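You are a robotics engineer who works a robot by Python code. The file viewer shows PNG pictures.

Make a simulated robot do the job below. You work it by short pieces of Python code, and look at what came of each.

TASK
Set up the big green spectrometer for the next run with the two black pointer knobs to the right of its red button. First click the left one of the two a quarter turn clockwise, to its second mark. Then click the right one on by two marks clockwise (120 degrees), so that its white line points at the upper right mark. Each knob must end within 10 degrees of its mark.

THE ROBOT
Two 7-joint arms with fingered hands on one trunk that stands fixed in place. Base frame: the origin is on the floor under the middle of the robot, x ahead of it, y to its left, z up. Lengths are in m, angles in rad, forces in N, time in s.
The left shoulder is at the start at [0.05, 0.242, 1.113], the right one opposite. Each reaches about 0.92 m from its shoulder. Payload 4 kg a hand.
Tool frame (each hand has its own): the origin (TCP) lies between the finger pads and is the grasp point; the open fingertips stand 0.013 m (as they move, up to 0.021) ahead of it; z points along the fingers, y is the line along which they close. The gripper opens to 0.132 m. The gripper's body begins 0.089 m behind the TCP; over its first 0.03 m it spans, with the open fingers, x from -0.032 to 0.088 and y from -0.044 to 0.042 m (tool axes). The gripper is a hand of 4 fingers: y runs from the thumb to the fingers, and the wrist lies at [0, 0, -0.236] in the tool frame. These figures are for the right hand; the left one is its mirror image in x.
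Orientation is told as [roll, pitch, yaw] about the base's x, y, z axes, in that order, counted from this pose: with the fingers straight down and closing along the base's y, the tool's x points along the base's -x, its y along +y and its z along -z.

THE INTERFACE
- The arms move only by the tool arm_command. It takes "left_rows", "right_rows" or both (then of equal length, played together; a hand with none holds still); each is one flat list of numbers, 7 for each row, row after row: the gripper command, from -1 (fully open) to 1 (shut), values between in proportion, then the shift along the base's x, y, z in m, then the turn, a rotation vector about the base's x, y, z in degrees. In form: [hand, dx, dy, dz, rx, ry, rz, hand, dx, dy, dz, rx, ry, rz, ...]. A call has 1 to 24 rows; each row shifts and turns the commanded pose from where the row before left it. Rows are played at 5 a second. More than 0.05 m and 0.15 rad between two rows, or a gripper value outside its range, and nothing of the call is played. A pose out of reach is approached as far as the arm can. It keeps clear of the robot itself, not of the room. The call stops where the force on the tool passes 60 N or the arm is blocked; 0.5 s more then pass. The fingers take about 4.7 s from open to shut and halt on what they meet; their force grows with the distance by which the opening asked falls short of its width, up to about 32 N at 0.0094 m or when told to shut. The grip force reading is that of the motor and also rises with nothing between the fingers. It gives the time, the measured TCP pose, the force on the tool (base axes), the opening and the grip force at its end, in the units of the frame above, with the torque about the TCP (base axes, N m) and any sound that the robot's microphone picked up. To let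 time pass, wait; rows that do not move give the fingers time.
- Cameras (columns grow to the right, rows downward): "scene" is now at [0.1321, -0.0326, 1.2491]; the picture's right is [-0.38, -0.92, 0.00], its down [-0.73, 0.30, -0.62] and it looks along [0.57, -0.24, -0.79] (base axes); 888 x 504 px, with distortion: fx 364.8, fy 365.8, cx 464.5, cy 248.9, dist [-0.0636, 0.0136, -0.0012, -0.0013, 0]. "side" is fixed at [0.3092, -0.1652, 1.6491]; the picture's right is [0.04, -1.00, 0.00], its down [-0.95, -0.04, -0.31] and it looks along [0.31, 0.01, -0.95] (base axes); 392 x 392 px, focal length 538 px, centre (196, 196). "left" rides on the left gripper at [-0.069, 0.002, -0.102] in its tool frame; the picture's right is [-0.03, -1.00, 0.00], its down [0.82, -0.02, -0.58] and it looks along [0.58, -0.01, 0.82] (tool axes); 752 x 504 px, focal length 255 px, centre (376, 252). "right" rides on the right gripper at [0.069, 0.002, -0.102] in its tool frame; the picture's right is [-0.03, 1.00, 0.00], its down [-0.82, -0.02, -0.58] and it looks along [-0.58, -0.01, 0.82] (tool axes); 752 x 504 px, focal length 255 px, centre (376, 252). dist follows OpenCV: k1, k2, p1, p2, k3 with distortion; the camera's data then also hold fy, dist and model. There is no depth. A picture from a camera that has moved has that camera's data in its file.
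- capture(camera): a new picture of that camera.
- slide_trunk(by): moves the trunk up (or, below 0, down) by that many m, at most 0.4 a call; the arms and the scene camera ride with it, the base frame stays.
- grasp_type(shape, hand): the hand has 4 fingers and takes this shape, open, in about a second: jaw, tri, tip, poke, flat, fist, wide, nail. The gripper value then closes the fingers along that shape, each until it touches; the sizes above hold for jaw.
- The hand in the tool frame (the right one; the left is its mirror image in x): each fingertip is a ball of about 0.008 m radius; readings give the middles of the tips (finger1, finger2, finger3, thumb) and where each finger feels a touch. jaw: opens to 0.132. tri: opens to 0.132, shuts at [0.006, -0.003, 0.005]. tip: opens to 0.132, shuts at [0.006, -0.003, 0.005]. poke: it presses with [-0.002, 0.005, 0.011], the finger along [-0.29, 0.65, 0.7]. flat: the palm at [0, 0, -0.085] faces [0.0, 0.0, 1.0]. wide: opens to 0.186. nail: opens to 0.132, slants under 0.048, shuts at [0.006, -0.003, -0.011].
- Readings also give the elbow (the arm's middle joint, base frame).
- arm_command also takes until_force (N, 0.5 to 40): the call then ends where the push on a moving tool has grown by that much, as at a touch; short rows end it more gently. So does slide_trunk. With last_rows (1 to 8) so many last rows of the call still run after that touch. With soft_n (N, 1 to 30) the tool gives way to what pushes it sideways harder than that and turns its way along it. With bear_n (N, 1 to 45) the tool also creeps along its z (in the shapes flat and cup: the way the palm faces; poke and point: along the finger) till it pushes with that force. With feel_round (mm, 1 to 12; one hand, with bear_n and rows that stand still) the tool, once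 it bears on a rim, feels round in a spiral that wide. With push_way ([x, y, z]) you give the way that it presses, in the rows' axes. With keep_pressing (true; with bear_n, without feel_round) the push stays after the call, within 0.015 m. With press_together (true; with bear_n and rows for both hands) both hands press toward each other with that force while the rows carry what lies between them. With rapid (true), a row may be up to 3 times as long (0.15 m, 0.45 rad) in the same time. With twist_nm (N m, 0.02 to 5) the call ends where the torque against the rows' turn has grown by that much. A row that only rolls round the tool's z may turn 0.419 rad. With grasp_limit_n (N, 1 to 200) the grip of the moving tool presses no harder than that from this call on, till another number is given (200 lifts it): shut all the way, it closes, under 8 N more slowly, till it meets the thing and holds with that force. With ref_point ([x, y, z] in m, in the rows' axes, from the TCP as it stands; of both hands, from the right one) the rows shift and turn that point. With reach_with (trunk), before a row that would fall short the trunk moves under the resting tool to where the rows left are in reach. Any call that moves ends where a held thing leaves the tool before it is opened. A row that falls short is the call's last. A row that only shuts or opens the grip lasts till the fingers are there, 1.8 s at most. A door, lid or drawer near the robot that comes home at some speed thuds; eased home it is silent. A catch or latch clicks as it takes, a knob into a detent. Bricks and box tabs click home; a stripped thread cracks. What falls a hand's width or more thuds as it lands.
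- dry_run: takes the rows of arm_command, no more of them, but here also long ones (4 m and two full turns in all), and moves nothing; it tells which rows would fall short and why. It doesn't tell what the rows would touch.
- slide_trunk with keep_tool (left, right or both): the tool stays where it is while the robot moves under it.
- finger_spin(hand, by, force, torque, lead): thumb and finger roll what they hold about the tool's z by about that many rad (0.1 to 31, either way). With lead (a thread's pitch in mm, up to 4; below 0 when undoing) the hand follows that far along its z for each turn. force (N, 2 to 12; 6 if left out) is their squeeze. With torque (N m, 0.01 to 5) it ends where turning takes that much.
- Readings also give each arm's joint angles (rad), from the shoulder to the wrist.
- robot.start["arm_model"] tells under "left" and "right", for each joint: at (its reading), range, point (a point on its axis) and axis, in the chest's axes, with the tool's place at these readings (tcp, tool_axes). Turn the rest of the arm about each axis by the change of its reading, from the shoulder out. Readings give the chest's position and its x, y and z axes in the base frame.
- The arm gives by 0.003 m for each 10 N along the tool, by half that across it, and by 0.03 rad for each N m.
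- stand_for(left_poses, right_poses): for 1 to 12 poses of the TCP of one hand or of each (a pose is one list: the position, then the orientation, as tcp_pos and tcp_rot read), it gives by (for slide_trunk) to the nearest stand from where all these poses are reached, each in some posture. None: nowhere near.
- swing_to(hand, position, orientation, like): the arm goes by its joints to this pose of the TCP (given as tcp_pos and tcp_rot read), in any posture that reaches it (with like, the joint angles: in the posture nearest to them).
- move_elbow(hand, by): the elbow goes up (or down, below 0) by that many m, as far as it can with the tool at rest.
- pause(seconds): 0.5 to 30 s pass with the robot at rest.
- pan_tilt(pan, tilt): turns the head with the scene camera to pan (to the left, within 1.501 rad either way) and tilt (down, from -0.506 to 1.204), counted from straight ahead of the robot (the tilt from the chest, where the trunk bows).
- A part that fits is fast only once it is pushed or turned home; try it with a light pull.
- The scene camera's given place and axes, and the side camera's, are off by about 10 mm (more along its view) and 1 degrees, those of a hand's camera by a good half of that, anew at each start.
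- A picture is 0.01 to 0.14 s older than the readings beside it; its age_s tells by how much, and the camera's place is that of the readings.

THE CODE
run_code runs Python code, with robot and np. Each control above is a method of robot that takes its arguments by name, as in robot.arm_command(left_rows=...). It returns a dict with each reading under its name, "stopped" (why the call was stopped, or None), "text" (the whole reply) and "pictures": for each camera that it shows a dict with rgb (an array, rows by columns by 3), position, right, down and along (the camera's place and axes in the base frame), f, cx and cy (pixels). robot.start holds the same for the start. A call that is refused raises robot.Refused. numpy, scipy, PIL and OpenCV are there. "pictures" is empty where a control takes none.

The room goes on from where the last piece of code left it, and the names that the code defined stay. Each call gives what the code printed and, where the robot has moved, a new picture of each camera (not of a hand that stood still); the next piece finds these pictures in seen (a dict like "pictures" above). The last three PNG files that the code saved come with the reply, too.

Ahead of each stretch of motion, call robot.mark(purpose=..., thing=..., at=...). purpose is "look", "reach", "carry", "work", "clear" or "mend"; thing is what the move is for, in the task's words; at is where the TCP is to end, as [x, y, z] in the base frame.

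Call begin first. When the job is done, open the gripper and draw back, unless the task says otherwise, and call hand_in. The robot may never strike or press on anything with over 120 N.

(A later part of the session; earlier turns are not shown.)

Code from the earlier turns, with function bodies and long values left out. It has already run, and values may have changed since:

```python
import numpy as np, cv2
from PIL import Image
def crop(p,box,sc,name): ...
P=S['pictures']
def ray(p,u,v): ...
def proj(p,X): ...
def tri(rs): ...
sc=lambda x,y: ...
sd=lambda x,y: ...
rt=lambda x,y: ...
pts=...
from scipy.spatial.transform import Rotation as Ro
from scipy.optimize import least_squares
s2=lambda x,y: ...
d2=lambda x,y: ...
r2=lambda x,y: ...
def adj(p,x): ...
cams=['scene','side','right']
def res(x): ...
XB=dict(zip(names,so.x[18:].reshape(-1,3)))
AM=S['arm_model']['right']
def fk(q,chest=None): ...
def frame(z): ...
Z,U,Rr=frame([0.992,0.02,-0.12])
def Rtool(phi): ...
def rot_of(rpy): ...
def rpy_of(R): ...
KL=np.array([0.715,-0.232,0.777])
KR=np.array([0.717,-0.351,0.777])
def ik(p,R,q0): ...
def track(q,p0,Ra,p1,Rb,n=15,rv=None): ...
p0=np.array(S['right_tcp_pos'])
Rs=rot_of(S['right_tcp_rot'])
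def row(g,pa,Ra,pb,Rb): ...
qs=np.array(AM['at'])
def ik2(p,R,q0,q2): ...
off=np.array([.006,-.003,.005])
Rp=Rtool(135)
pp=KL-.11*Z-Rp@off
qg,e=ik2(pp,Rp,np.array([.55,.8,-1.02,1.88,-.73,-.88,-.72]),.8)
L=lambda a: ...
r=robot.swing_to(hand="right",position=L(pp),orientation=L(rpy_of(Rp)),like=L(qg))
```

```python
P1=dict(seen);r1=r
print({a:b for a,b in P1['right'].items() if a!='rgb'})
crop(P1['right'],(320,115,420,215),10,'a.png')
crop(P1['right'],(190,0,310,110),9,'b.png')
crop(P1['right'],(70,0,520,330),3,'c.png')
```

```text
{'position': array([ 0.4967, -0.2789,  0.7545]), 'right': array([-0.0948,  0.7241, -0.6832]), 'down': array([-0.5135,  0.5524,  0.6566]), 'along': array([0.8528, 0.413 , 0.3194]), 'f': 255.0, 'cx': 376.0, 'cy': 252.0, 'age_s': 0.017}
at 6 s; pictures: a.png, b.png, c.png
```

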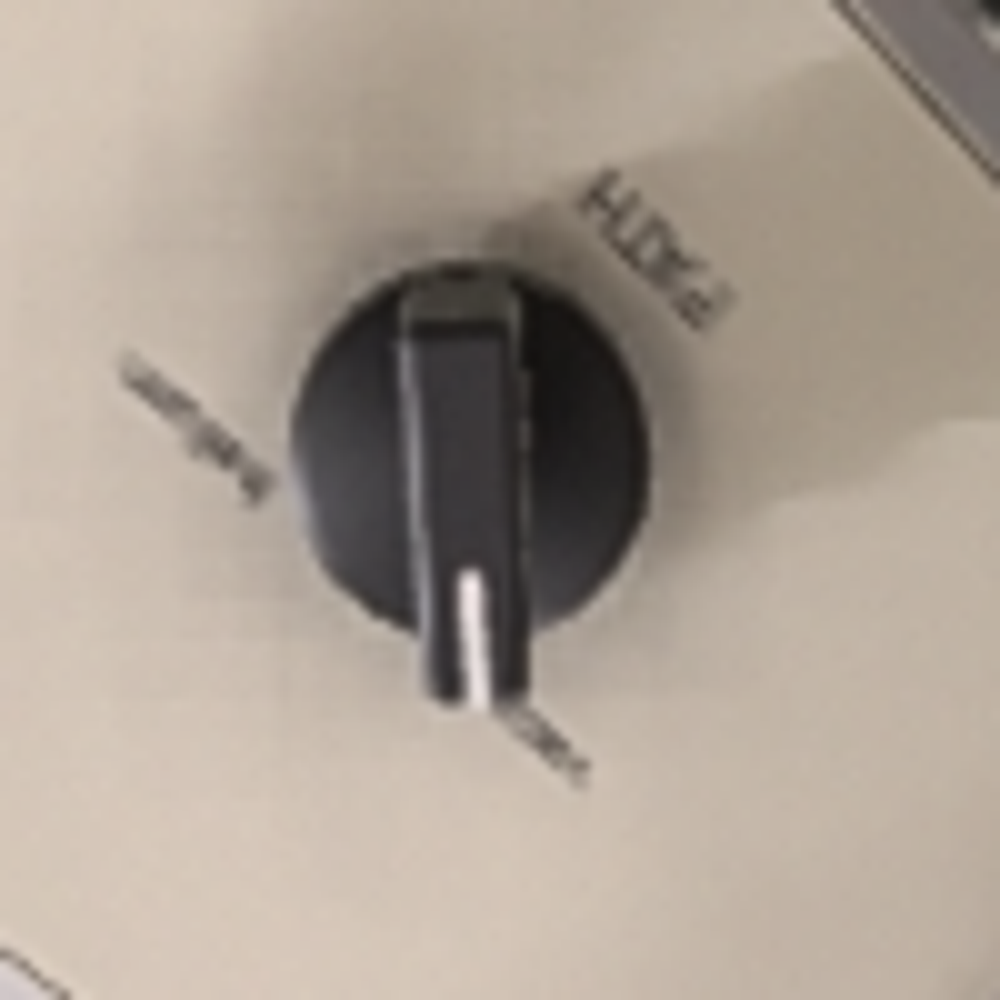

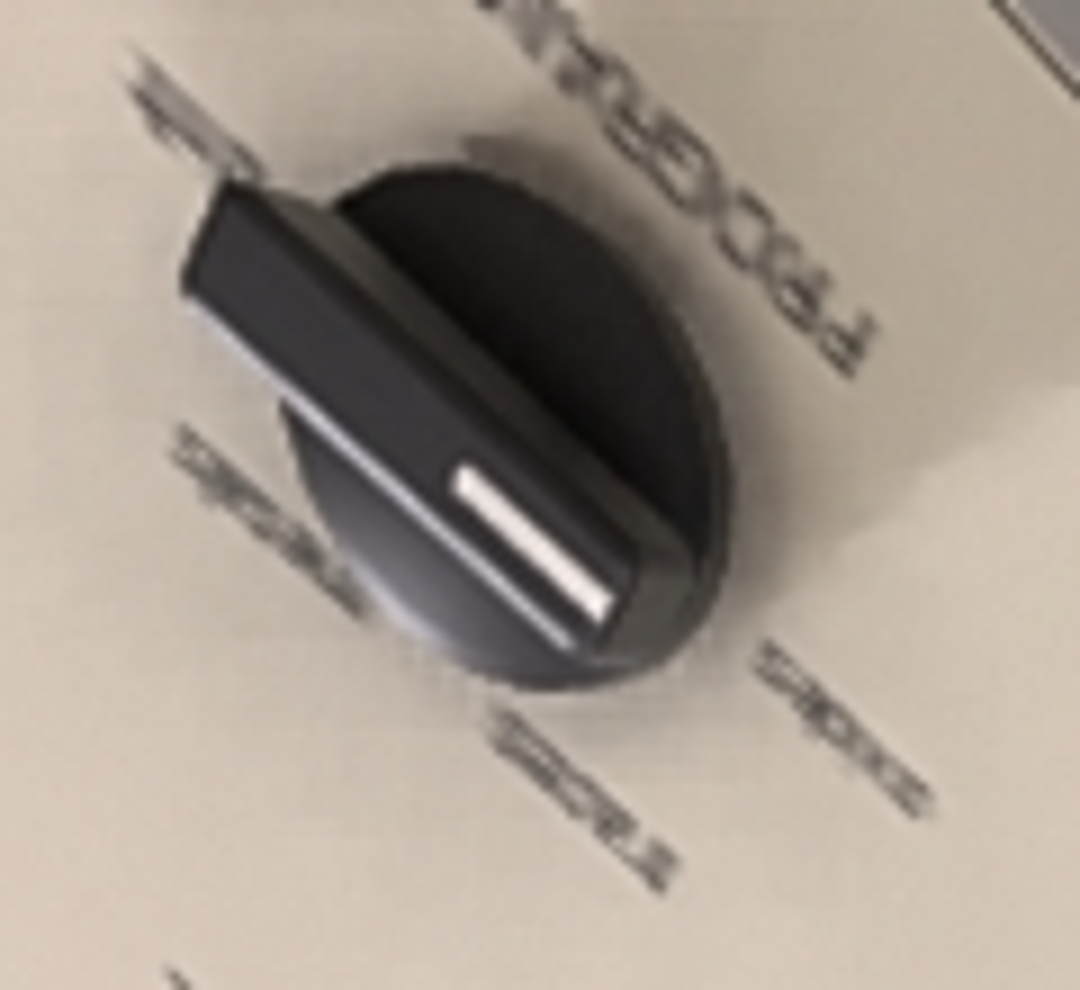

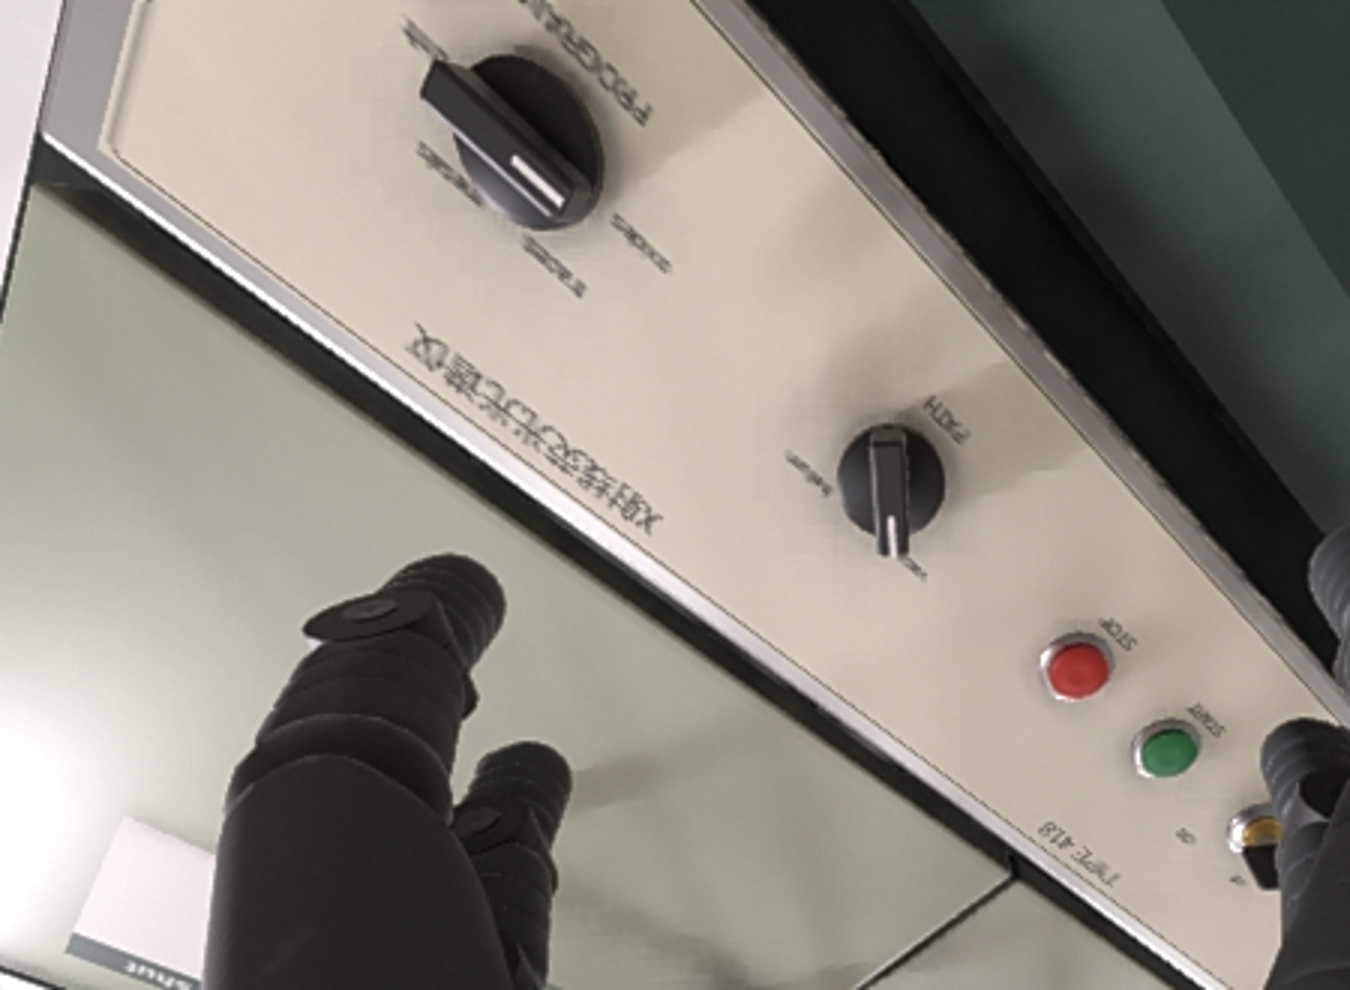

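```python
from PIL import ImageDraw
def tips_w(r):
    return np.array(r['right_tcp_pos'])+np.array(r['right_fingertips'])@rot_of(r['right_tcp_rot']).T
def cropm(p,box,sc,name,Xs,rad=0.008,q=None):
    q=q or p
    im=Image.fromarray(p['rgb']).crop(box);im=im.resize((im.width*sc,im.height*sc),Image.BICUBIC)
    im=im.point(lambda v:int(255*(v/255)**.65))
    d=ImageDraw.Draw(im)
    for X in Xs:
        v=X-q['position'];v/=np.linalg.norm(v);a=np.cross(v,[0,0,1.]);a/=np.linalg.norm(a);b=np.cross(v,a)
        pp_=[tuple((proj(q,X+rad*(np.cos(t)*a+np.sin(t)*b))-box[:2])*sc) for t in np.linspace(0,2*np.pi,40)]
        d.line(pp_,fill=(255,255,0))
    im.save(name)
T=tips_w(r1)
cropm(P1['right'],(160,160,600,290),3,'a.png',T)
cropm(P1['scene'],(420,125,540,245),8,'b.png',T)
cropm(P1['side'],(190,150,310,250),8,'c.png',T)
```

```text
at 6 s; pictures: a.png, b.png, c.png
```

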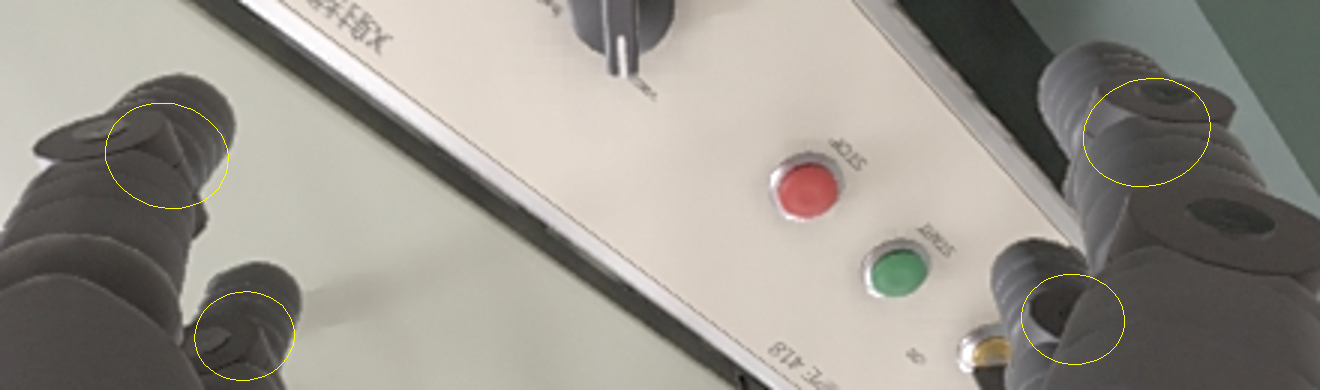

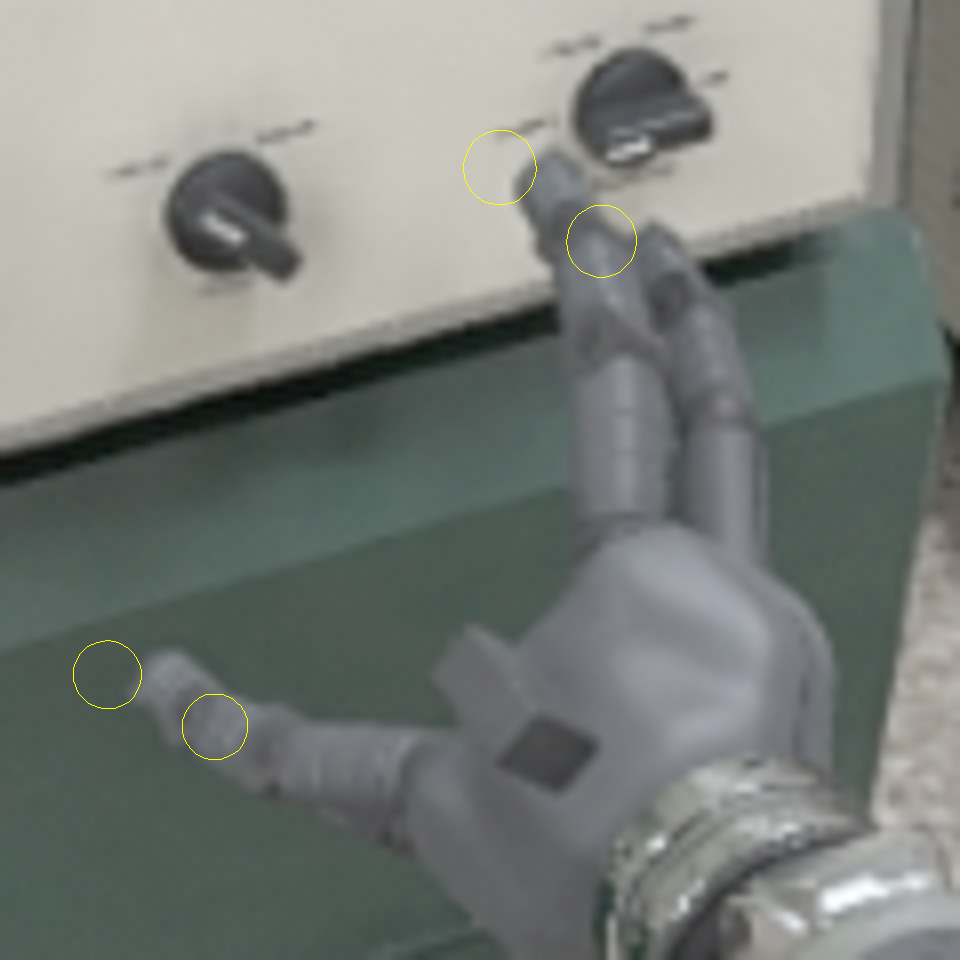

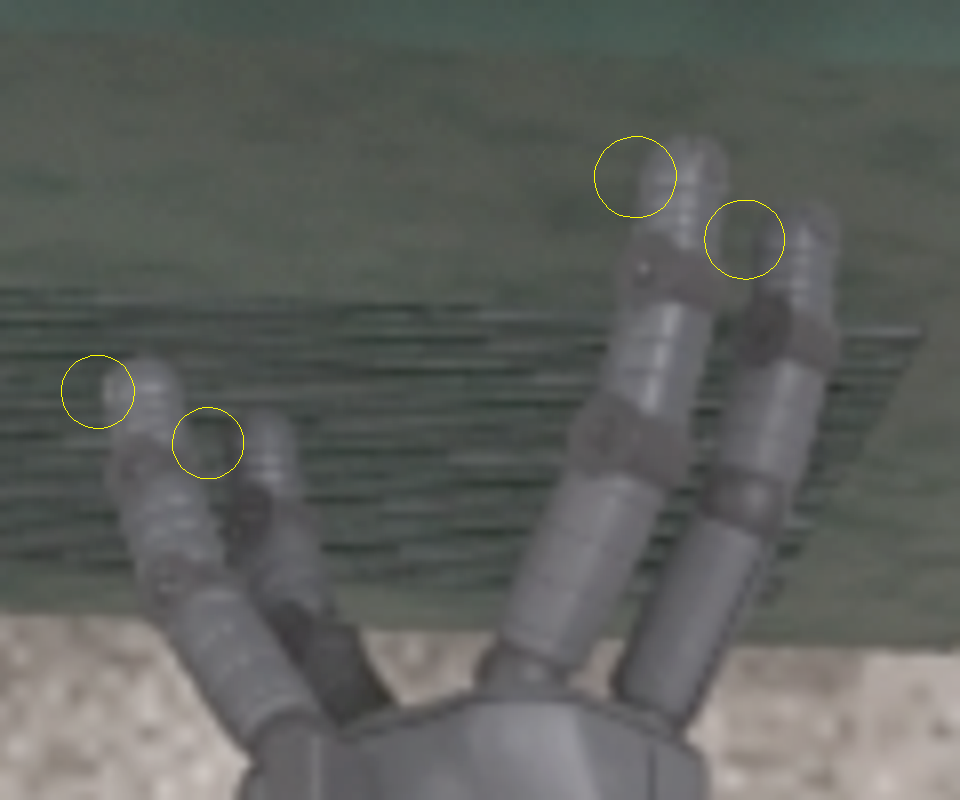

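```python
views={'scene':(P['scene'],'scene',np.eye(3)),'side':(P['side'],'side',np.eye(3)),'right':(P['right'],'right',Rs),
'scene1':(P1['scene'],'scene',np.eye(3)),'right1':(P1['right'],'right',rot_of(r1['right_tcp_rot']))}
ha=lambda x,y:(320+x/10,115+y/10);hb=lambda x,y:(190+x/9,y/9);hc=lambda x,y:(70+x/3,y/3)
for n,uv in {'Lwhite':ha(474,638),'Lm45':ha(197,428),'Rwhite':hb(532,543),'Rm-90':hb(843,730),'Rm-30':hb(586,800),'Rm30':hb(272,522),'red':hc(1078,671),'green':hc(1168,753),'gap':hc(1015,872)}.items(): pts[n]['right1']=uv
ht=lambda x,y:(160+x/3,160+y/3);st=lambda x,y:(420+x/8,125+y/8);dt=lambda x,y:(190+x/8,150+y/8)
known=[('right1',T[3],ht(177,125),1.2),('right1',T[2],ht(254,304),1.2),('right1',T[0],ht(1098,93),1.2),('right1',T[1],ht(1040,282),1.2),
('scene1',T[2],st(550,185),.7),('scene1',T[3],st(655,260),.9),('scene1',T[1],st(168,682),.7),
('side',T[2],dt(686,177),.7),('side',T[3],dt(803,240),.7),('side',T[1],dt(143,391),.7),('side',T[0],dt(262,445),.7)]
def cal(p,c,Rt,x=None):
    x=xc if x is None else x
    i=cams.index(c);return adj(p,np.r_[Rt@x[6*i:6*i+3],Rt@x[6*i+3:6*i+6]])
def BA():
    global xc,XB
    names=list(pts)
    X0=np.array([tri([ray(views[c][0],*uv) for c,uv in pts[n].items()])[0] for n in names])
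    def res(x):
        r=[]
        for i,c in enumerate(cams):
            k=.55 if c=='right' else 1
            r+=list(x[6*i:6*i+3]/(.007*k))+list(x[6*i+3:6*i+6]/(.011*k))
        C={v:cal(*views[v],x) for v in views}
        for v,X,uv,s in known: r+=list((proj(C[v],X)-uv)/s)
        for n,Xi in zip(names,x[18:].reshape(-1,3)):
            for c,uv in pts[n].items(): r+=list((proj(C[c],Xi)-uv)/.6)
        return np.array(r)
    so=least_squares(res,np.r_[np.zeros(18),X0.ravel()],loss='soft_l1',f_scale=2)
    xc=so.x[:18];XB=dict(zip(names,so.x[18:].reshape(-1,3)))
    print(so.cost,np.round(xc.reshape(3,6),4));print(np.round(so.fun[18:18+2*len(known)],1))
    for n in names:print(n,np.round(XB[n],4))
    pl=np.array([XB[n] for n in ['TR','BR','Rm-90','Rm-30','Rm30','Rm90','Lm-45','Lm45','dBR','dTR','dBL']])
    u,s,vt=np.linalg.svd(pl-pl.mean(0));print(vt[2],s)
BA()
```

```text
16.818398884550767 [[-0.0056  0.0095  0.005   0.0077 -0.0121  0.0013]
 [ 0.0015  0.0021 -0.0041  0.008   0.0002  0.0044]
 [-0.0019  0.0039 -0.0091  0.0008  0.0009  0.014 ]]
[-0.1  0.7 -0.8 -0.3  0.6  0.1 -0.1 -1.3  0.2  0.2 -0.5 -0.3 -0.4  1.2
  0.5  0.2 -0.8  0.2  0.5  0.4 -1.   0. ]
TR [ 0.7458 -0.4293  0.8531]
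BR [ 0.7333 -0.4298  0.7278]
Rwhite [ 0.7133 -0.3397  0.7823]
Rm-90 [ 0.7368 -0.3203  0.7792]
Rm-30 [ 0.7394 -0.3345  0.7992]
Rm30 [ 0.7393 -0.3633  0.7989]
Rm90 [ 0.7367 -0.3776  0.7799]
Lwhite [ 0.7141 -0.2241  0.7896]
Lm-45 [ 0.7387 -0.21    0.7968]
Lm45 [ 0.7387 -0.2511  0.7959]
red [ 0.7333 -0.1373  0.7846]
led [0.7358 0.0307 0.789 ]
dBR [0.7305 0.0513 0.7656]
dTR [0.7368 0.0517 0.8055]
dBL [0.7223 0.2506 0.7733]
green [ 0.7339 -0.0827  0.7847]
gap [ 0.7504 -0.0729  0.871 ]
warn [0.725  0.254  0.6031]
ledgeR [ 0.7294 -0.4669  0.6511]
[-0.99340268 -0.01732574  0.11336199] [0.72560957 0.09657506 0.00614633]
at 6 s; pictures: none, as the robot has not moved
```

```python
Z,U,Rr=frame([0.9934,0.012,-0.113])
O=np.mean([XB[n] for n in ['Rm-90','Rm-30','Rm30','Rm90','Lm-45','Lm45']],0)
def onpl(q,uv,h=0):
    o,d=ray(q,*uv);return o+d*(((O-h*Z)-o)@Z)/(d@Z)
def pc(X):return np.array([(X-O)@Rr,(X-O)@U,-(X-O)@Z])
def wc(a,b,h):return O+a*Rr+b*U-h*Z
for n in XB:print(n,np.round(pc(XB[n]),4))
def rect(q,c,h,half=.04,n=480,gam=.7):
    g=(np.arange(n)+.5-n/2)*2*half/n
    A,B=np.meshgrid(g,-g)
    X=O+(c[0]+A)[...,None]*Rr+(c[1]+B)[...,None]*U-h*Z
    d=X.reshape(-1,3)-q['position'];cc=np.c_[d@q['right'],d@q['down'],d@q['along']]
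    K=np.array([[q['f'],0,q['cx']],[0,q.get('fy',q['f']),q['cy']],[0,0,1]])
    uv=cv2.projectPoints(cc,np.zeros(3),np.zeros(3),K,np.array(q.get('dist',np.zeros(5)),float))[0].reshape(n,n,2).astype(np.float32)-.5
    im=cv2.remap(q['rgb'],uv[...,0],uv[...,1],cv2.INTER_CUBIC)
    im=(255*(im/255.)**gam).astype(np.uint8)
    cv2.drawMarker(im,(n//2,n//2),(255,255,0),cv2.MARKER_CROSS,20)
    cv2.circle(im,(n//2,n//2),int(round(.016/half*n/2)),(0,255,0),1)
    return im
H1=cal(*views['right1'])
def circ(uvs,q,h):
    a=np.array([pc(onpl(q,uv,h))[:2] for uv in uvs])
    return least_squares(lambda x:np.linalg.norm(a-x[:2],axis=1)-x[2],[*a.mean(0),.016]).x
cl=circ([ha(*x) for x in [(291,440),(330,318),(462,258),(590,310),(651,455),(610,578),(550,626),(400,629),(330,575)]],H1,.002)
cr=circ([hb(*x) for x in [(345,198),(440,162),(600,225),(700,360),(735,500),(680,640),(550,692),(420,650),(283,420)]],H1,.002)
print(cl,cr)
Image.fromarray(np.vstack([np.hstack([rect(H1,c,h) for c in (cl,cr)]) for h in (.002,.0242)])).save('a.png')
```

```text
TR [0.1199 0.0618 0.0009]
BR [ 0.1202 -0.0641 -0.0008]
Rwhite [ 0.0299 -0.0121  0.0241]
Rm-90 [ 0.0108 -0.0125  0.0002]
Rm-30 [0.0251 0.0076 0.0001]
Rm30 [0.0538 0.0072 0.0004]
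Rm90 [ 0.0681 -0.0119  0.001 ]
Lwhite [-0.0856 -0.0046  0.0227]
Lm-45 [-0.0994  0.0053 -0.001 ]
Lm45 [-0.0584  0.0043 -0.0007]
red [-0.1722 -0.0073  0.002 ]
led [-0.3402 -0.0024 -0.0019]
dBR [-0.3609 -0.0263  0.0004]
dTR [-0.3612  0.0141 -0.0013]
dBL [-0.5603 -0.0193  0.0071]
green [-0.2269 -0.0071  0.0008]
gap [-0.2364  0.0805 -0.006 ]
warn [-0.5636 -0.188  -0.0149]
ledgeR [ 0.1573 -0.1408 -0.0052]
[-0.07859678 -0.01135607  0.01723671] [ 0.04120682 -0.01148128  0.01763372]
at 6 s; pictures: a.png
```

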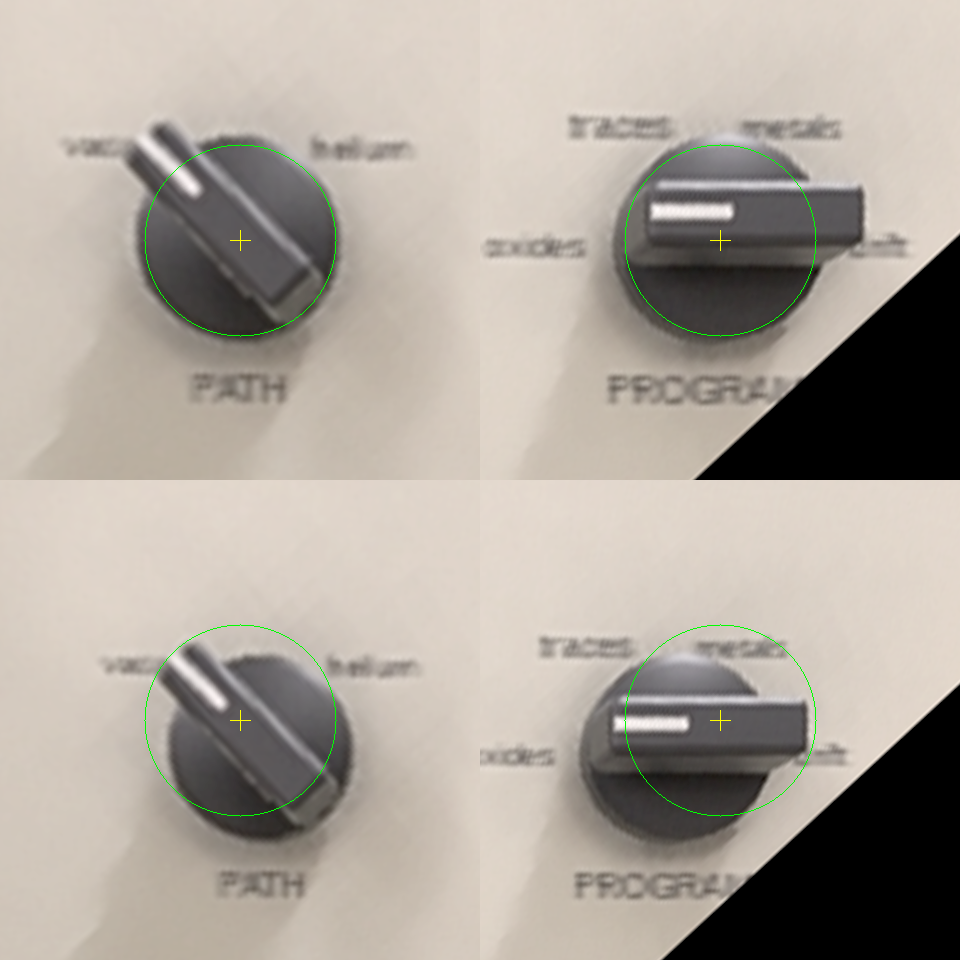

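```python
cl=np.array([-.0787,-.0117]);cr=np.array([.0400,-.0120])
gw=lambda w:1-2*w/.132
def show(r):
    print('stopped',r['stopped']);print('\n'.join(l for l in r['text'].split('\n') if not l.startswith(('left','chest','trunk','head'))))
    R=rot_of(r['right_tcp_rot']);print('tcp panel',np.round(pc(np.array(r['right_tcp_pos'])),4),'phi',round(np.degrees(np.arctan2(R[:,0]@Rr,R[:,0]@U))%360,1))
    print('tips',np.round([pc(t) for t in tips_w(r)],4).tolist())
def ease(n):
    t=np.linspace(0,1,n+1);return t*t*(3-2*t)
def rows_to(pa,Ra,pb,Rb,n,g):
    s=np.diff(ease(n));rv=np.degrees(Ro.from_matrix(Rb@Ra.T).as_rotvec())
    gs=np.full(n,g) if np.isscalar(g) else g
    return L(np.concatenate([np.r_[gi,(pb-pa)*k,rv*k] for k,gi in zip(s,gs)]))
cur=lambda r:(np.array(r['right_tcp_pos']),rot_of(r['right_tcp_rot']))
Rg=Rtool(135);pg=wc(*cl,.055)-Rg@np.array([.003,-.0015,0])
robot.mark(purpose="reach",thing="left black pointer knob",at=L(wc(*cl,.022)))
r=robot.arm_command(right_rows=rows_to(*cur(r),pg,Rg,16,gw(.034)));show(r)
```

```text
stopped None
t: 12.2
right_tcp_pos: [0.6805, -0.2273, 0.7892]
right_tcp_rot: [-1.405, -0.779, 1.468]
right_ft_force: [0.1, 0.6, 0.3]
right_ft_torque: [-0.02, 0.04, -0.01]
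right_gripper_width: 0.0333
right_grasp_force: 0.1
right_shape: tri
right_fingertips: [[0.0179, 0.0242, 0.0052], [-0.0184, 0.0244, 0.0052], [-0.0182, -0.0237, 0.005], [0.0178, -0.0246, 0.0055]]
right_joint angles: [0.592, 0.675, -0.918, 1.716, -0.691, -0.763, -0.815]
right_elbow: [0.2013, -0.4464, 0.8608]
right joints allow a turn about the tool's z of: [3.84, -3.142]
tcp panel [-0.0829 -0.0088  0.0561] phi 135.0
tips [[-0.0874, -0.0386, 0.0511], [-0.1132, -0.0131, 0.051], [-0.079, 0.0208, 0.051], [-0.0529, -0.0041, 0.0505]]
at 12 s; pictures: scene, right, side
```

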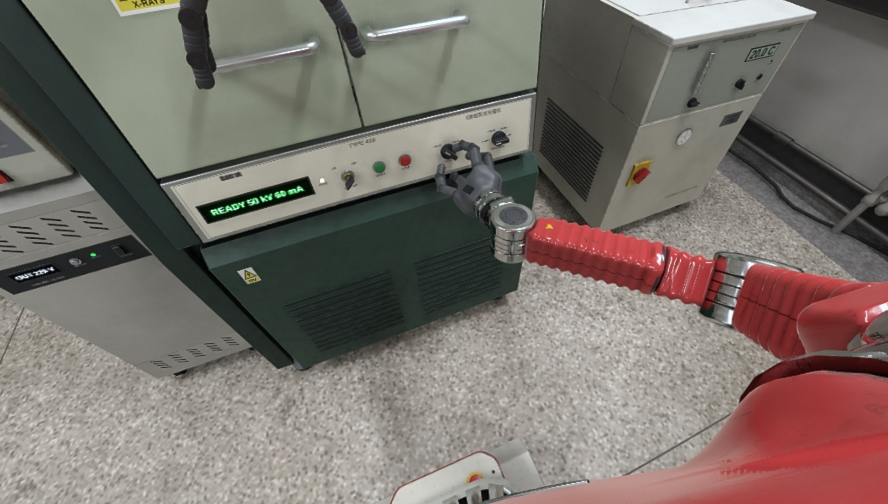

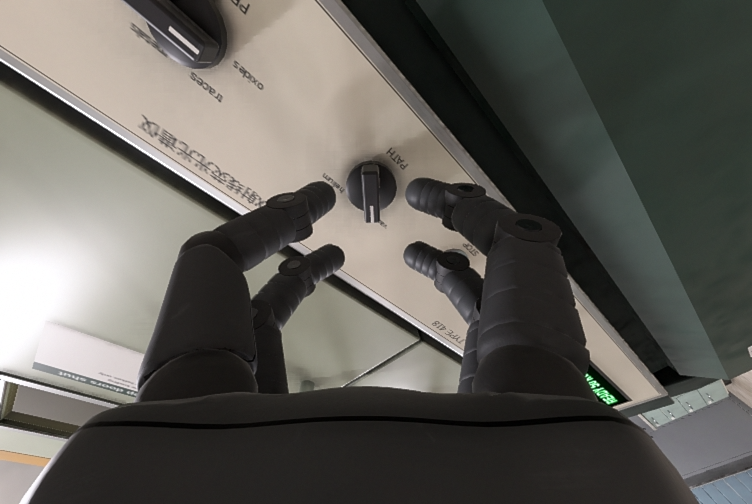

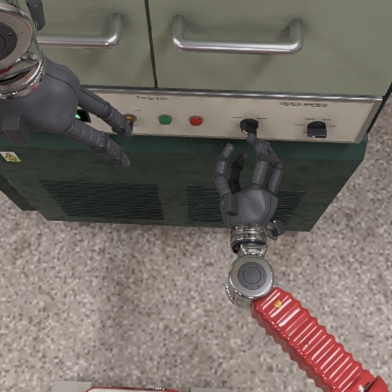

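```python
P2=dict(seen);r2_=r;cmd=(pg,Rg)
views['right2']=(P2['right'],'right',rot_of(r['right_tcp_rot']))
H2=cal(*views['right2'])
cropm(P2['right'],(290,135,460,290),7,'a.png',tips_w(r),q=H2)
Image.fromarray(np.vstack([np.hstack([rect(H2,c,h) for c in (cl,cr)]) for h in (.002,.0235)])).save('b.png')
crop(P2['right'],(110,0,290,120),6,'c.png')
```

```text
at 12 s; pictures: a.png, b.png, c.png
```

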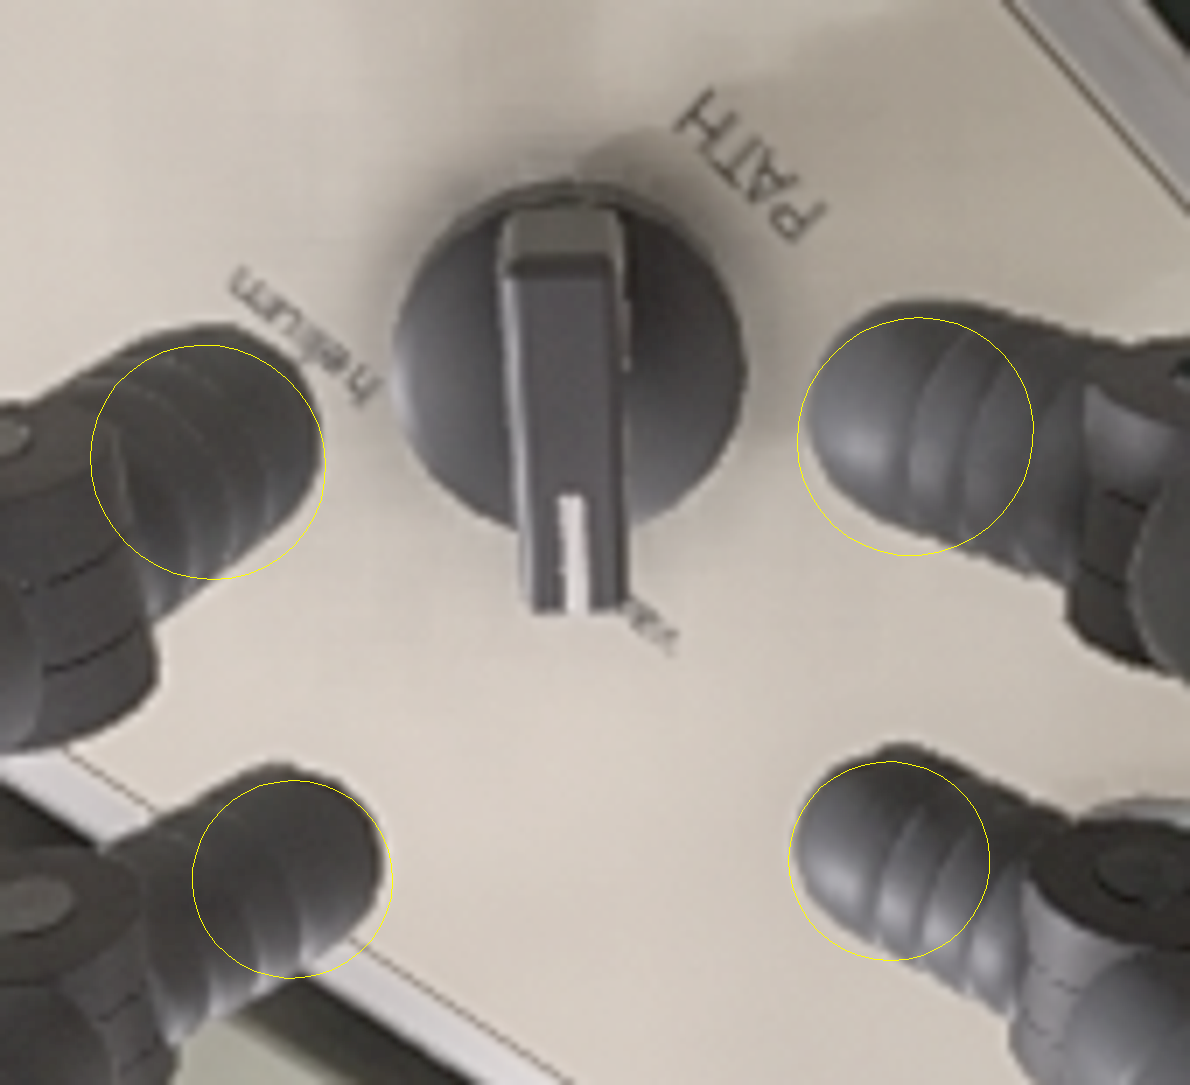

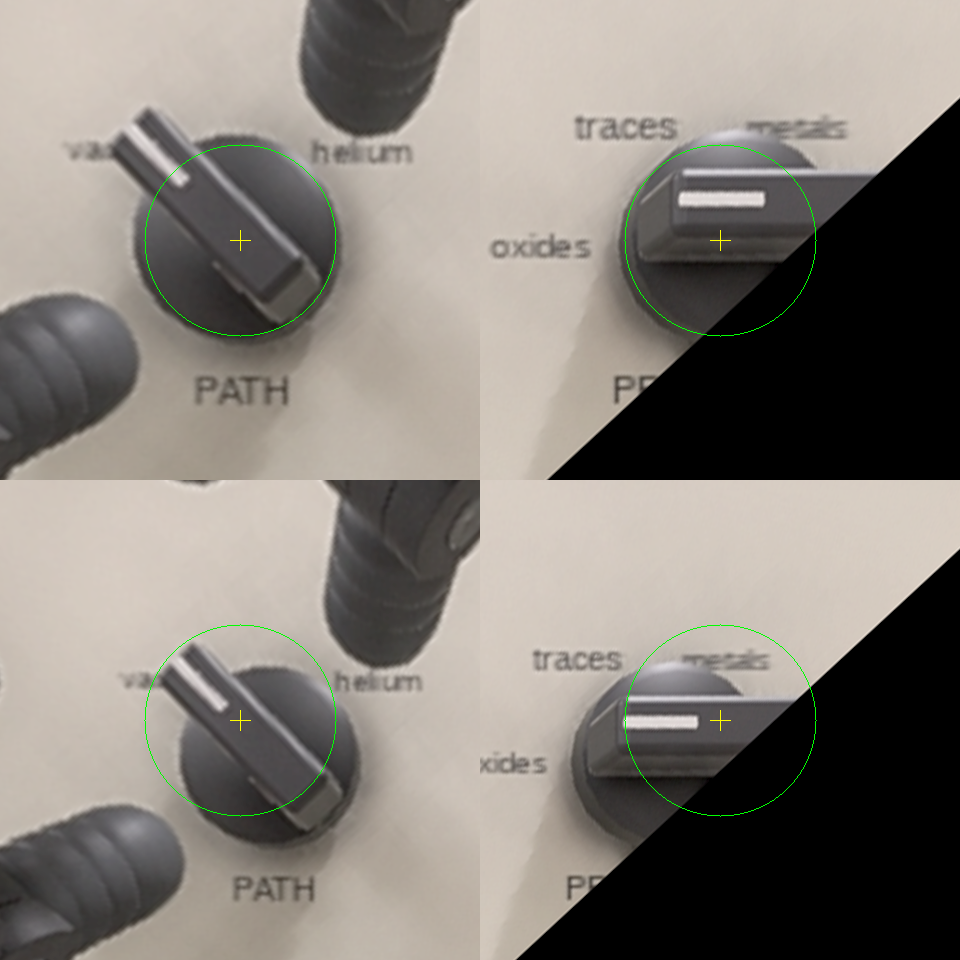

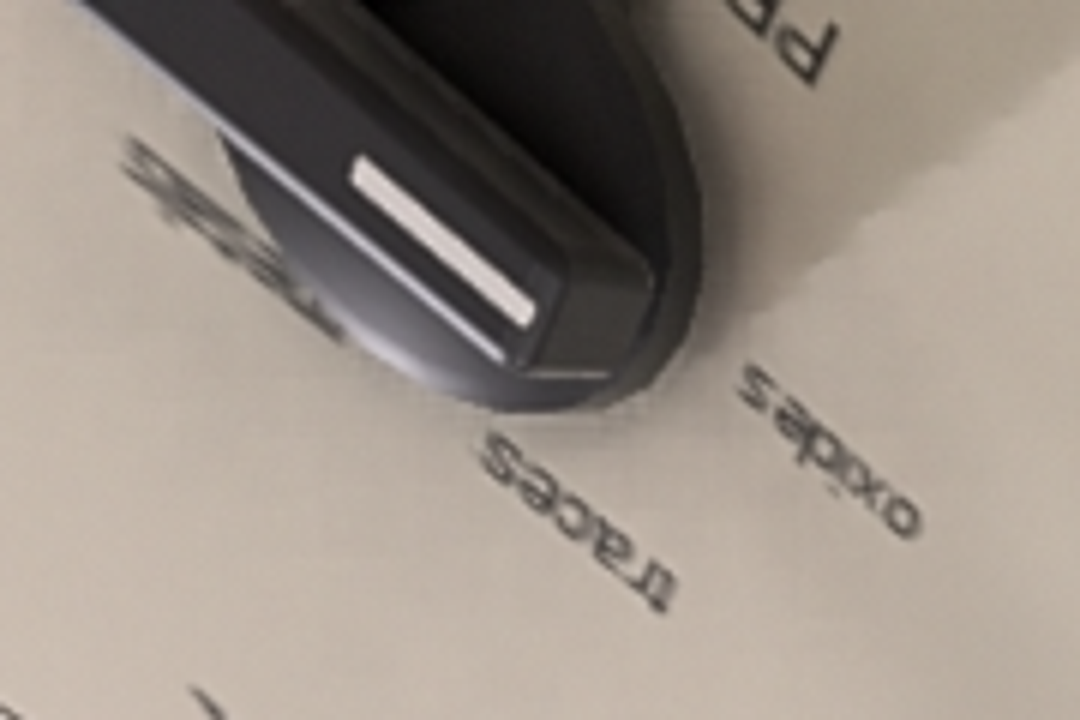

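```python
h2=lambda x,y:(290+x/7,135+y/7);h3=lambda x,y:(110+x/6,y/6)
T2=tips_w(r2_)
known+= [('right2',T2[3],h2(206,440),.8),('right2',T2[2],h2(285,862),.8),('right2',T2[0],h2(925,418),.8),('right2',T2[1],h2(895,845),.8)]
for n,uv in {'Lwhite':h2(574,555),'Lm45':h2(305,337),'Rwhite':h3(446,244),'Rm-90':h3(833,455),'Rm-30':h3(583,525)}.items(): pts[n]['right2']=uv
pts['PATH']={'right1':ha(655,250),'right2':h2(750,167)}
old=(wc(*cl,.017),wc(*cr,.017))
BA()
O=np.mean([XB[n] for n in ['Rm-90','Rm-30','Rm30','Rm90','Lm-45','Lm45']],0)
H1=cal(*views['right1']);H2=cal(*views['right2'])
print([ (n,np.round(pc(XB[n]),4)) for n in ('Lwhite','Rwhite','PATH','Lm45')])
c1=circ([ha(*x) for x in [(291,440),(330,318),(462,258),(590,310),(651,455),(610,578),(550,626),(400,629),(330,575)]],H1,.002)
c2=circ([h2(*x) for x in [(392,370),(440,240),(570,178),(700,240),(748,370),(710,470),(640,522),(510,528),(430,472)]],H2,.002)
c3=circ([hb(*x) for x in [(345,198),(440,162),(600,225),(700,360),(735,500),(680,640),(550,692),(420,650),(283,420)]],H1,.003)
print(c1,c2,c3,[pc(o) for o in old])
Image.fromarray(np.vstack([np.hstack([rect(H,c,.0235) for c in (c2,c3)]) for H in (H1,H2)])).save('b.png')
```

```text
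27.883778437218407 [[-0.0063  0.0083  0.0055  0.0099 -0.0126  0.0026]
 [ 0.0018  0.     -0.0036  0.0103  0.0008  0.0059]
 [-0.0032  0.0033 -0.0096 -0.0019  0.0033  0.0128]]
[-0.3 -1.1 -1.  -1.7  1.  -1.9  0.2 -2.8  0.4  0.3 -0.4 -0.3 -0.   1.2
  0.6  0.3 -0.6  0.3  0.9  0.4 -0.6 -0.   0.9  1.4  1.7  1.  -1.4  0.8
 -0.8  0.6]
TR [ 0.7458 -0.4288  0.8531]
BR [ 0.7332 -0.4289  0.7279]
Rwhite [ 0.7131 -0.339   0.7828]
Rm-90 [ 0.7366 -0.3196  0.7796]
Rm-30 [ 0.7391 -0.3338  0.7997]
Rm30 [ 0.739  -0.3626  0.7994]
Rm90 [ 0.7366 -0.3769  0.7801]
Lwhite [ 0.7141 -0.2235  0.7898]
Lm-45 [ 0.7384 -0.2095  0.7973]
Lm45 [ 0.7385 -0.2503  0.7961]
red [ 0.7331 -0.1367  0.7849]
led [0.7354 0.0313 0.79  ]
dBR [0.73   0.052  0.7666]
dTR [0.7364 0.0523 0.8065]
dBL [0.7216 0.2513 0.7748]
green [ 0.7337 -0.082   0.785 ]
gap [ 0.7503 -0.0724  0.8714]
warn [0.7239 0.2547 0.6051]
ledgeR [ 0.7293 -0.4658  0.6512]
PATH [ 0.738  -0.229   0.7563]
[-0.99332157 -0.01828504  0.11392068] [0.72543813 0.09651229 0.00627276]
[('Lwhite', array([-0.0855, -0.0048,  0.0225])), ('Rwhite', array([ 0.03  , -0.012 ,  0.0241])), ('PATH', array([-0.0798, -0.0354, -0.0049])), ('Lm45', array([-0.0585,  0.0042, -0.0007]))]
[-0.07849604 -0.01130071  0.0172356 ] [-0.078898   -0.01146517  0.0173625 ] [ 0.04101111 -0.01150708  0.01755627] [array([-0.07798386, -0.01204499,  0.01674524]), array([ 0.04071614, -0.01234499,  0.01674524])]
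at 12 s; pictures: b.png
```

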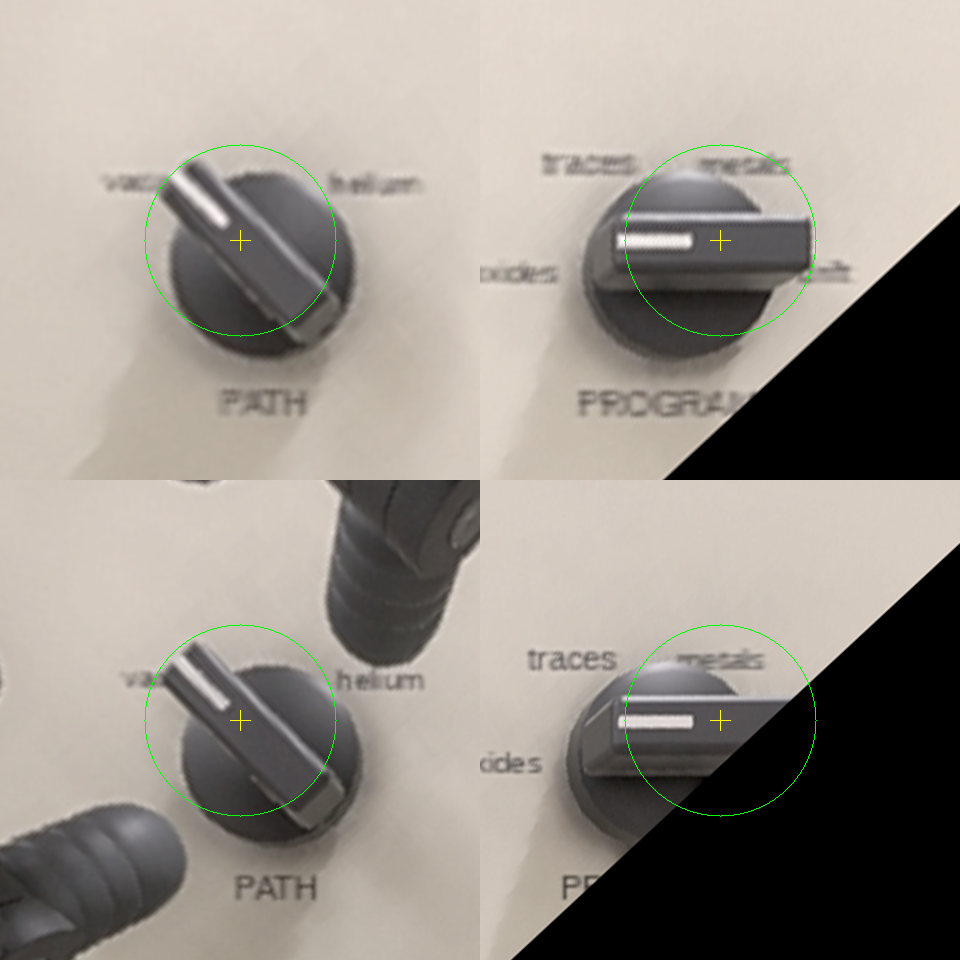

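```python
cl=np.array([-.0788,-.0114]);cr=np.array([.0400,-.0116])
Rg=Rtool(135.5);pg=wc(*cl,.0205)
robot.mark(purpose="reach",thing="left black pointer knob",at=L(pg))
r=robot.arm_command(right_rows=rows_to(*cur(r),pg,Rg,7,gw(.020)),until_force=5);show(r)
def look(c,name='a.png',h=.023):
    p=robot.capture(camera='right')['pictures']['right']
    H=cal(p,'right',rot_of(r['right_tcp_rot']))
    cropm(p,(290,150,460,300),6,name,tips_w(r),q=H)
    Image.fromarray(np.hstack([rect(H,c,h),rect(H,c,.0155)])).save('b.png');return H
H3=look(cl)
```

```text
stopped None
t: 14.3
right_tcp_pos: [0.7152, -0.2314, 0.7822]
right_tcp_rot: [-1.407, -0.789, 1.473]
right_ft_force: [-0.5, -0.3, 0.1]
right_ft_torque: [-0.02, -0.03, -0.03]
right_gripper_width: 0.0204
right_grasp_force: 0.1
right_shape: tri
right_fingertips: [[0.0185, 0.0184, 0.0052], [-0.0178, 0.0188, 0.0044], [-0.0177, -0.018, 0.0051], [0.0182, -0.0186, 0.0054]]
right_joint angles: [0.646, 0.62, -0.908, 1.576, -0.703, -0.682, -0.787]
right_elbow: [0.218, -0.4266, 0.8637]
right joints allow a turn about the tool's z of: [3.84, -3.142]
tcp panel [-0.0776 -0.0122  0.0206] phi 135.5
tips [[-0.0779, -0.0383, 0.0155], [-0.1036, -0.0127, 0.0164], [-0.0772, 0.013, 0.0155], [-0.0517, -0.0122, 0.0151]]
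at 14 s; pictures: scene, right, side, a.png, b.png
```

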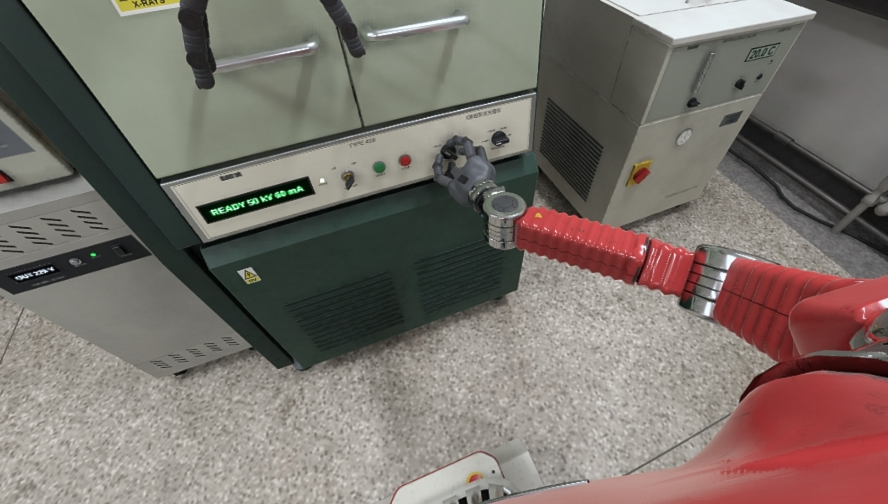

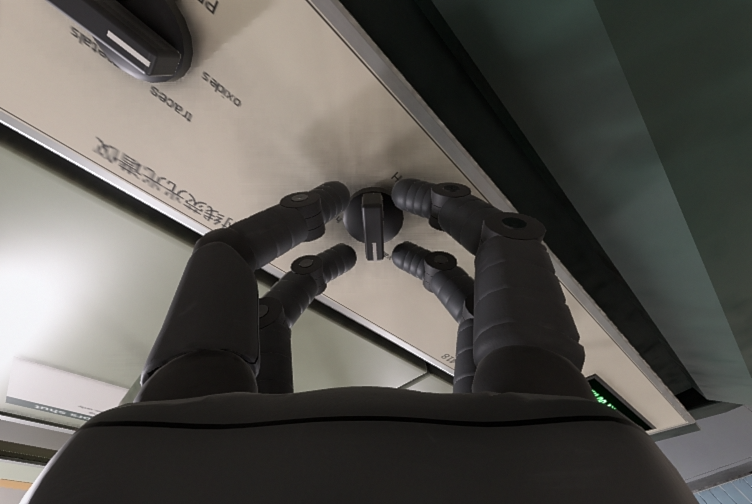

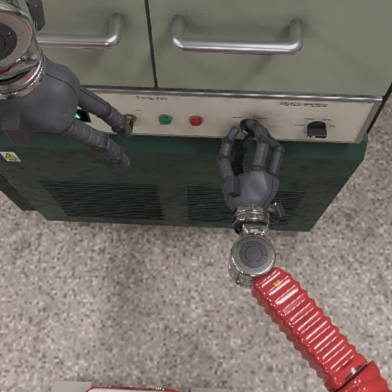

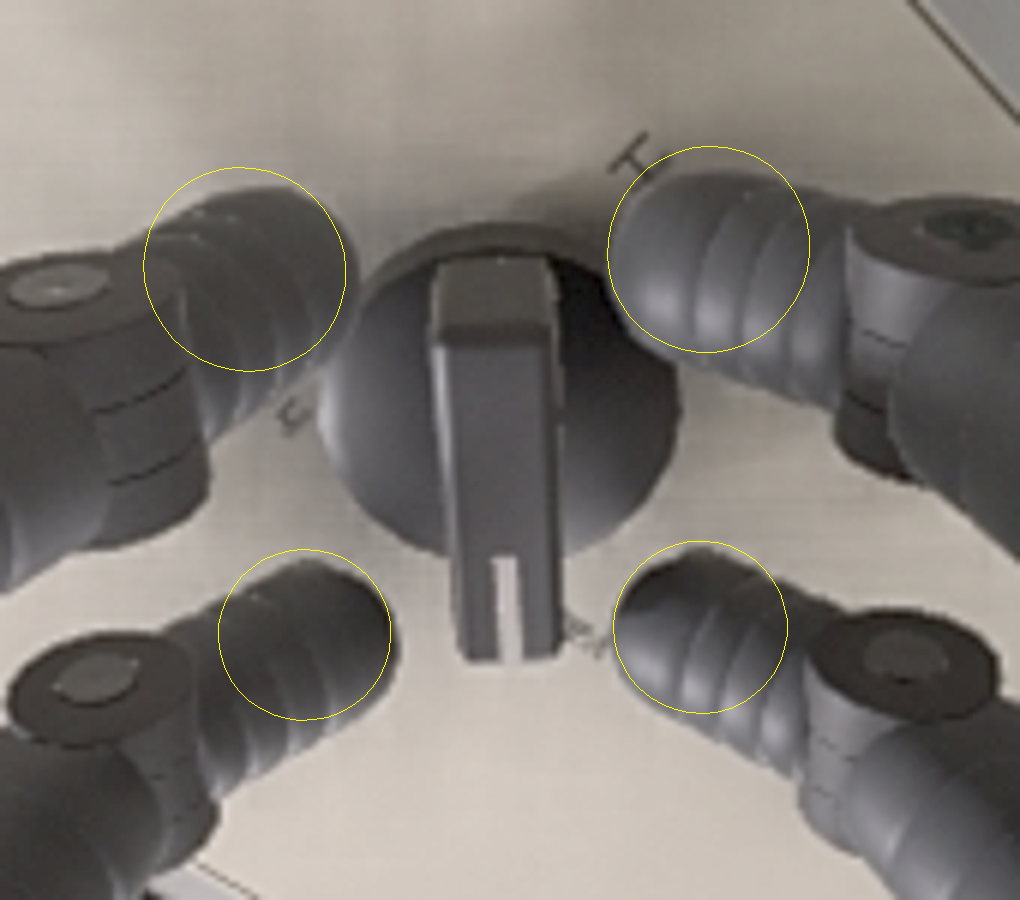

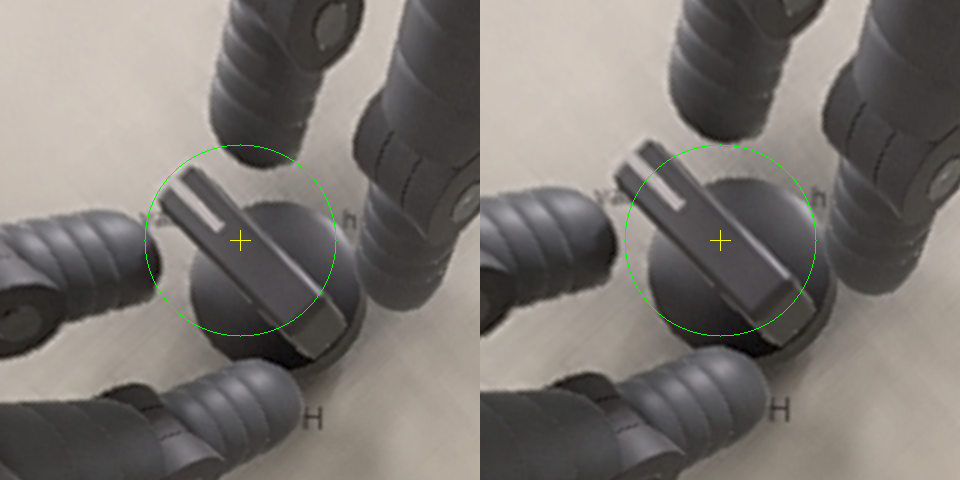

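```python
d=-.0008*Rr+.0003*U
r=robot.arm_command(right_rows=L(np.r_[1,d,0,0,0, 1,0,0,0,0,0,0, 1,0,0,0,0,0,0]),grasp_limit_n=14);show(r)
H3=look(cl)
```

```text
stopped None
t: 15.9
right_tcp_pos: [0.7157, -0.231, 0.7821]
right_tcp_rot: [-1.407, -0.789, 1.473]
right_ft_force: [1.9, 0.3, 0.0]
right_mean force: [0.98, 0.99, 0.19]
right_ft_torque: [0.05, 0.0, 0.02]
right_gripper_width: 0.0072
right_grasp_force: 13.7
right_shape: tri
right_fingertips: [[0.0175, 0.01, 0.0051], [-0.0173, 0.0099, 0.0055], [-0.018, -0.0103, 0.005], [0.0194, -0.01, 0.0037]]
right_touch: [[0.0177, 0.0053, 0.0047], [-0.0171, 0.005, 0.0042], [-0.017, -0.0056, 0.0049], [0.0178, -0.0058, 0.005]]
right_joint angles: [0.646, 0.618, -0.908, 1.574, -0.703, -0.682, -0.787]
right_elbow: [0.2197, -0.4309, 0.8601]
right joints allow a turn about the tool's z of: [3.84, -3.142]
tcp panel [-0.078  -0.0123  0.0201] phi 135.5
tips [[-0.073, -0.0318, 0.015], [-0.0973, -0.0069, 0.0148], [-0.0833, 0.0078, 0.0151], [-0.0573, -0.0191, 0.0163]]
at 16 s; pictures: scene, right, side, a.png, b.png
```

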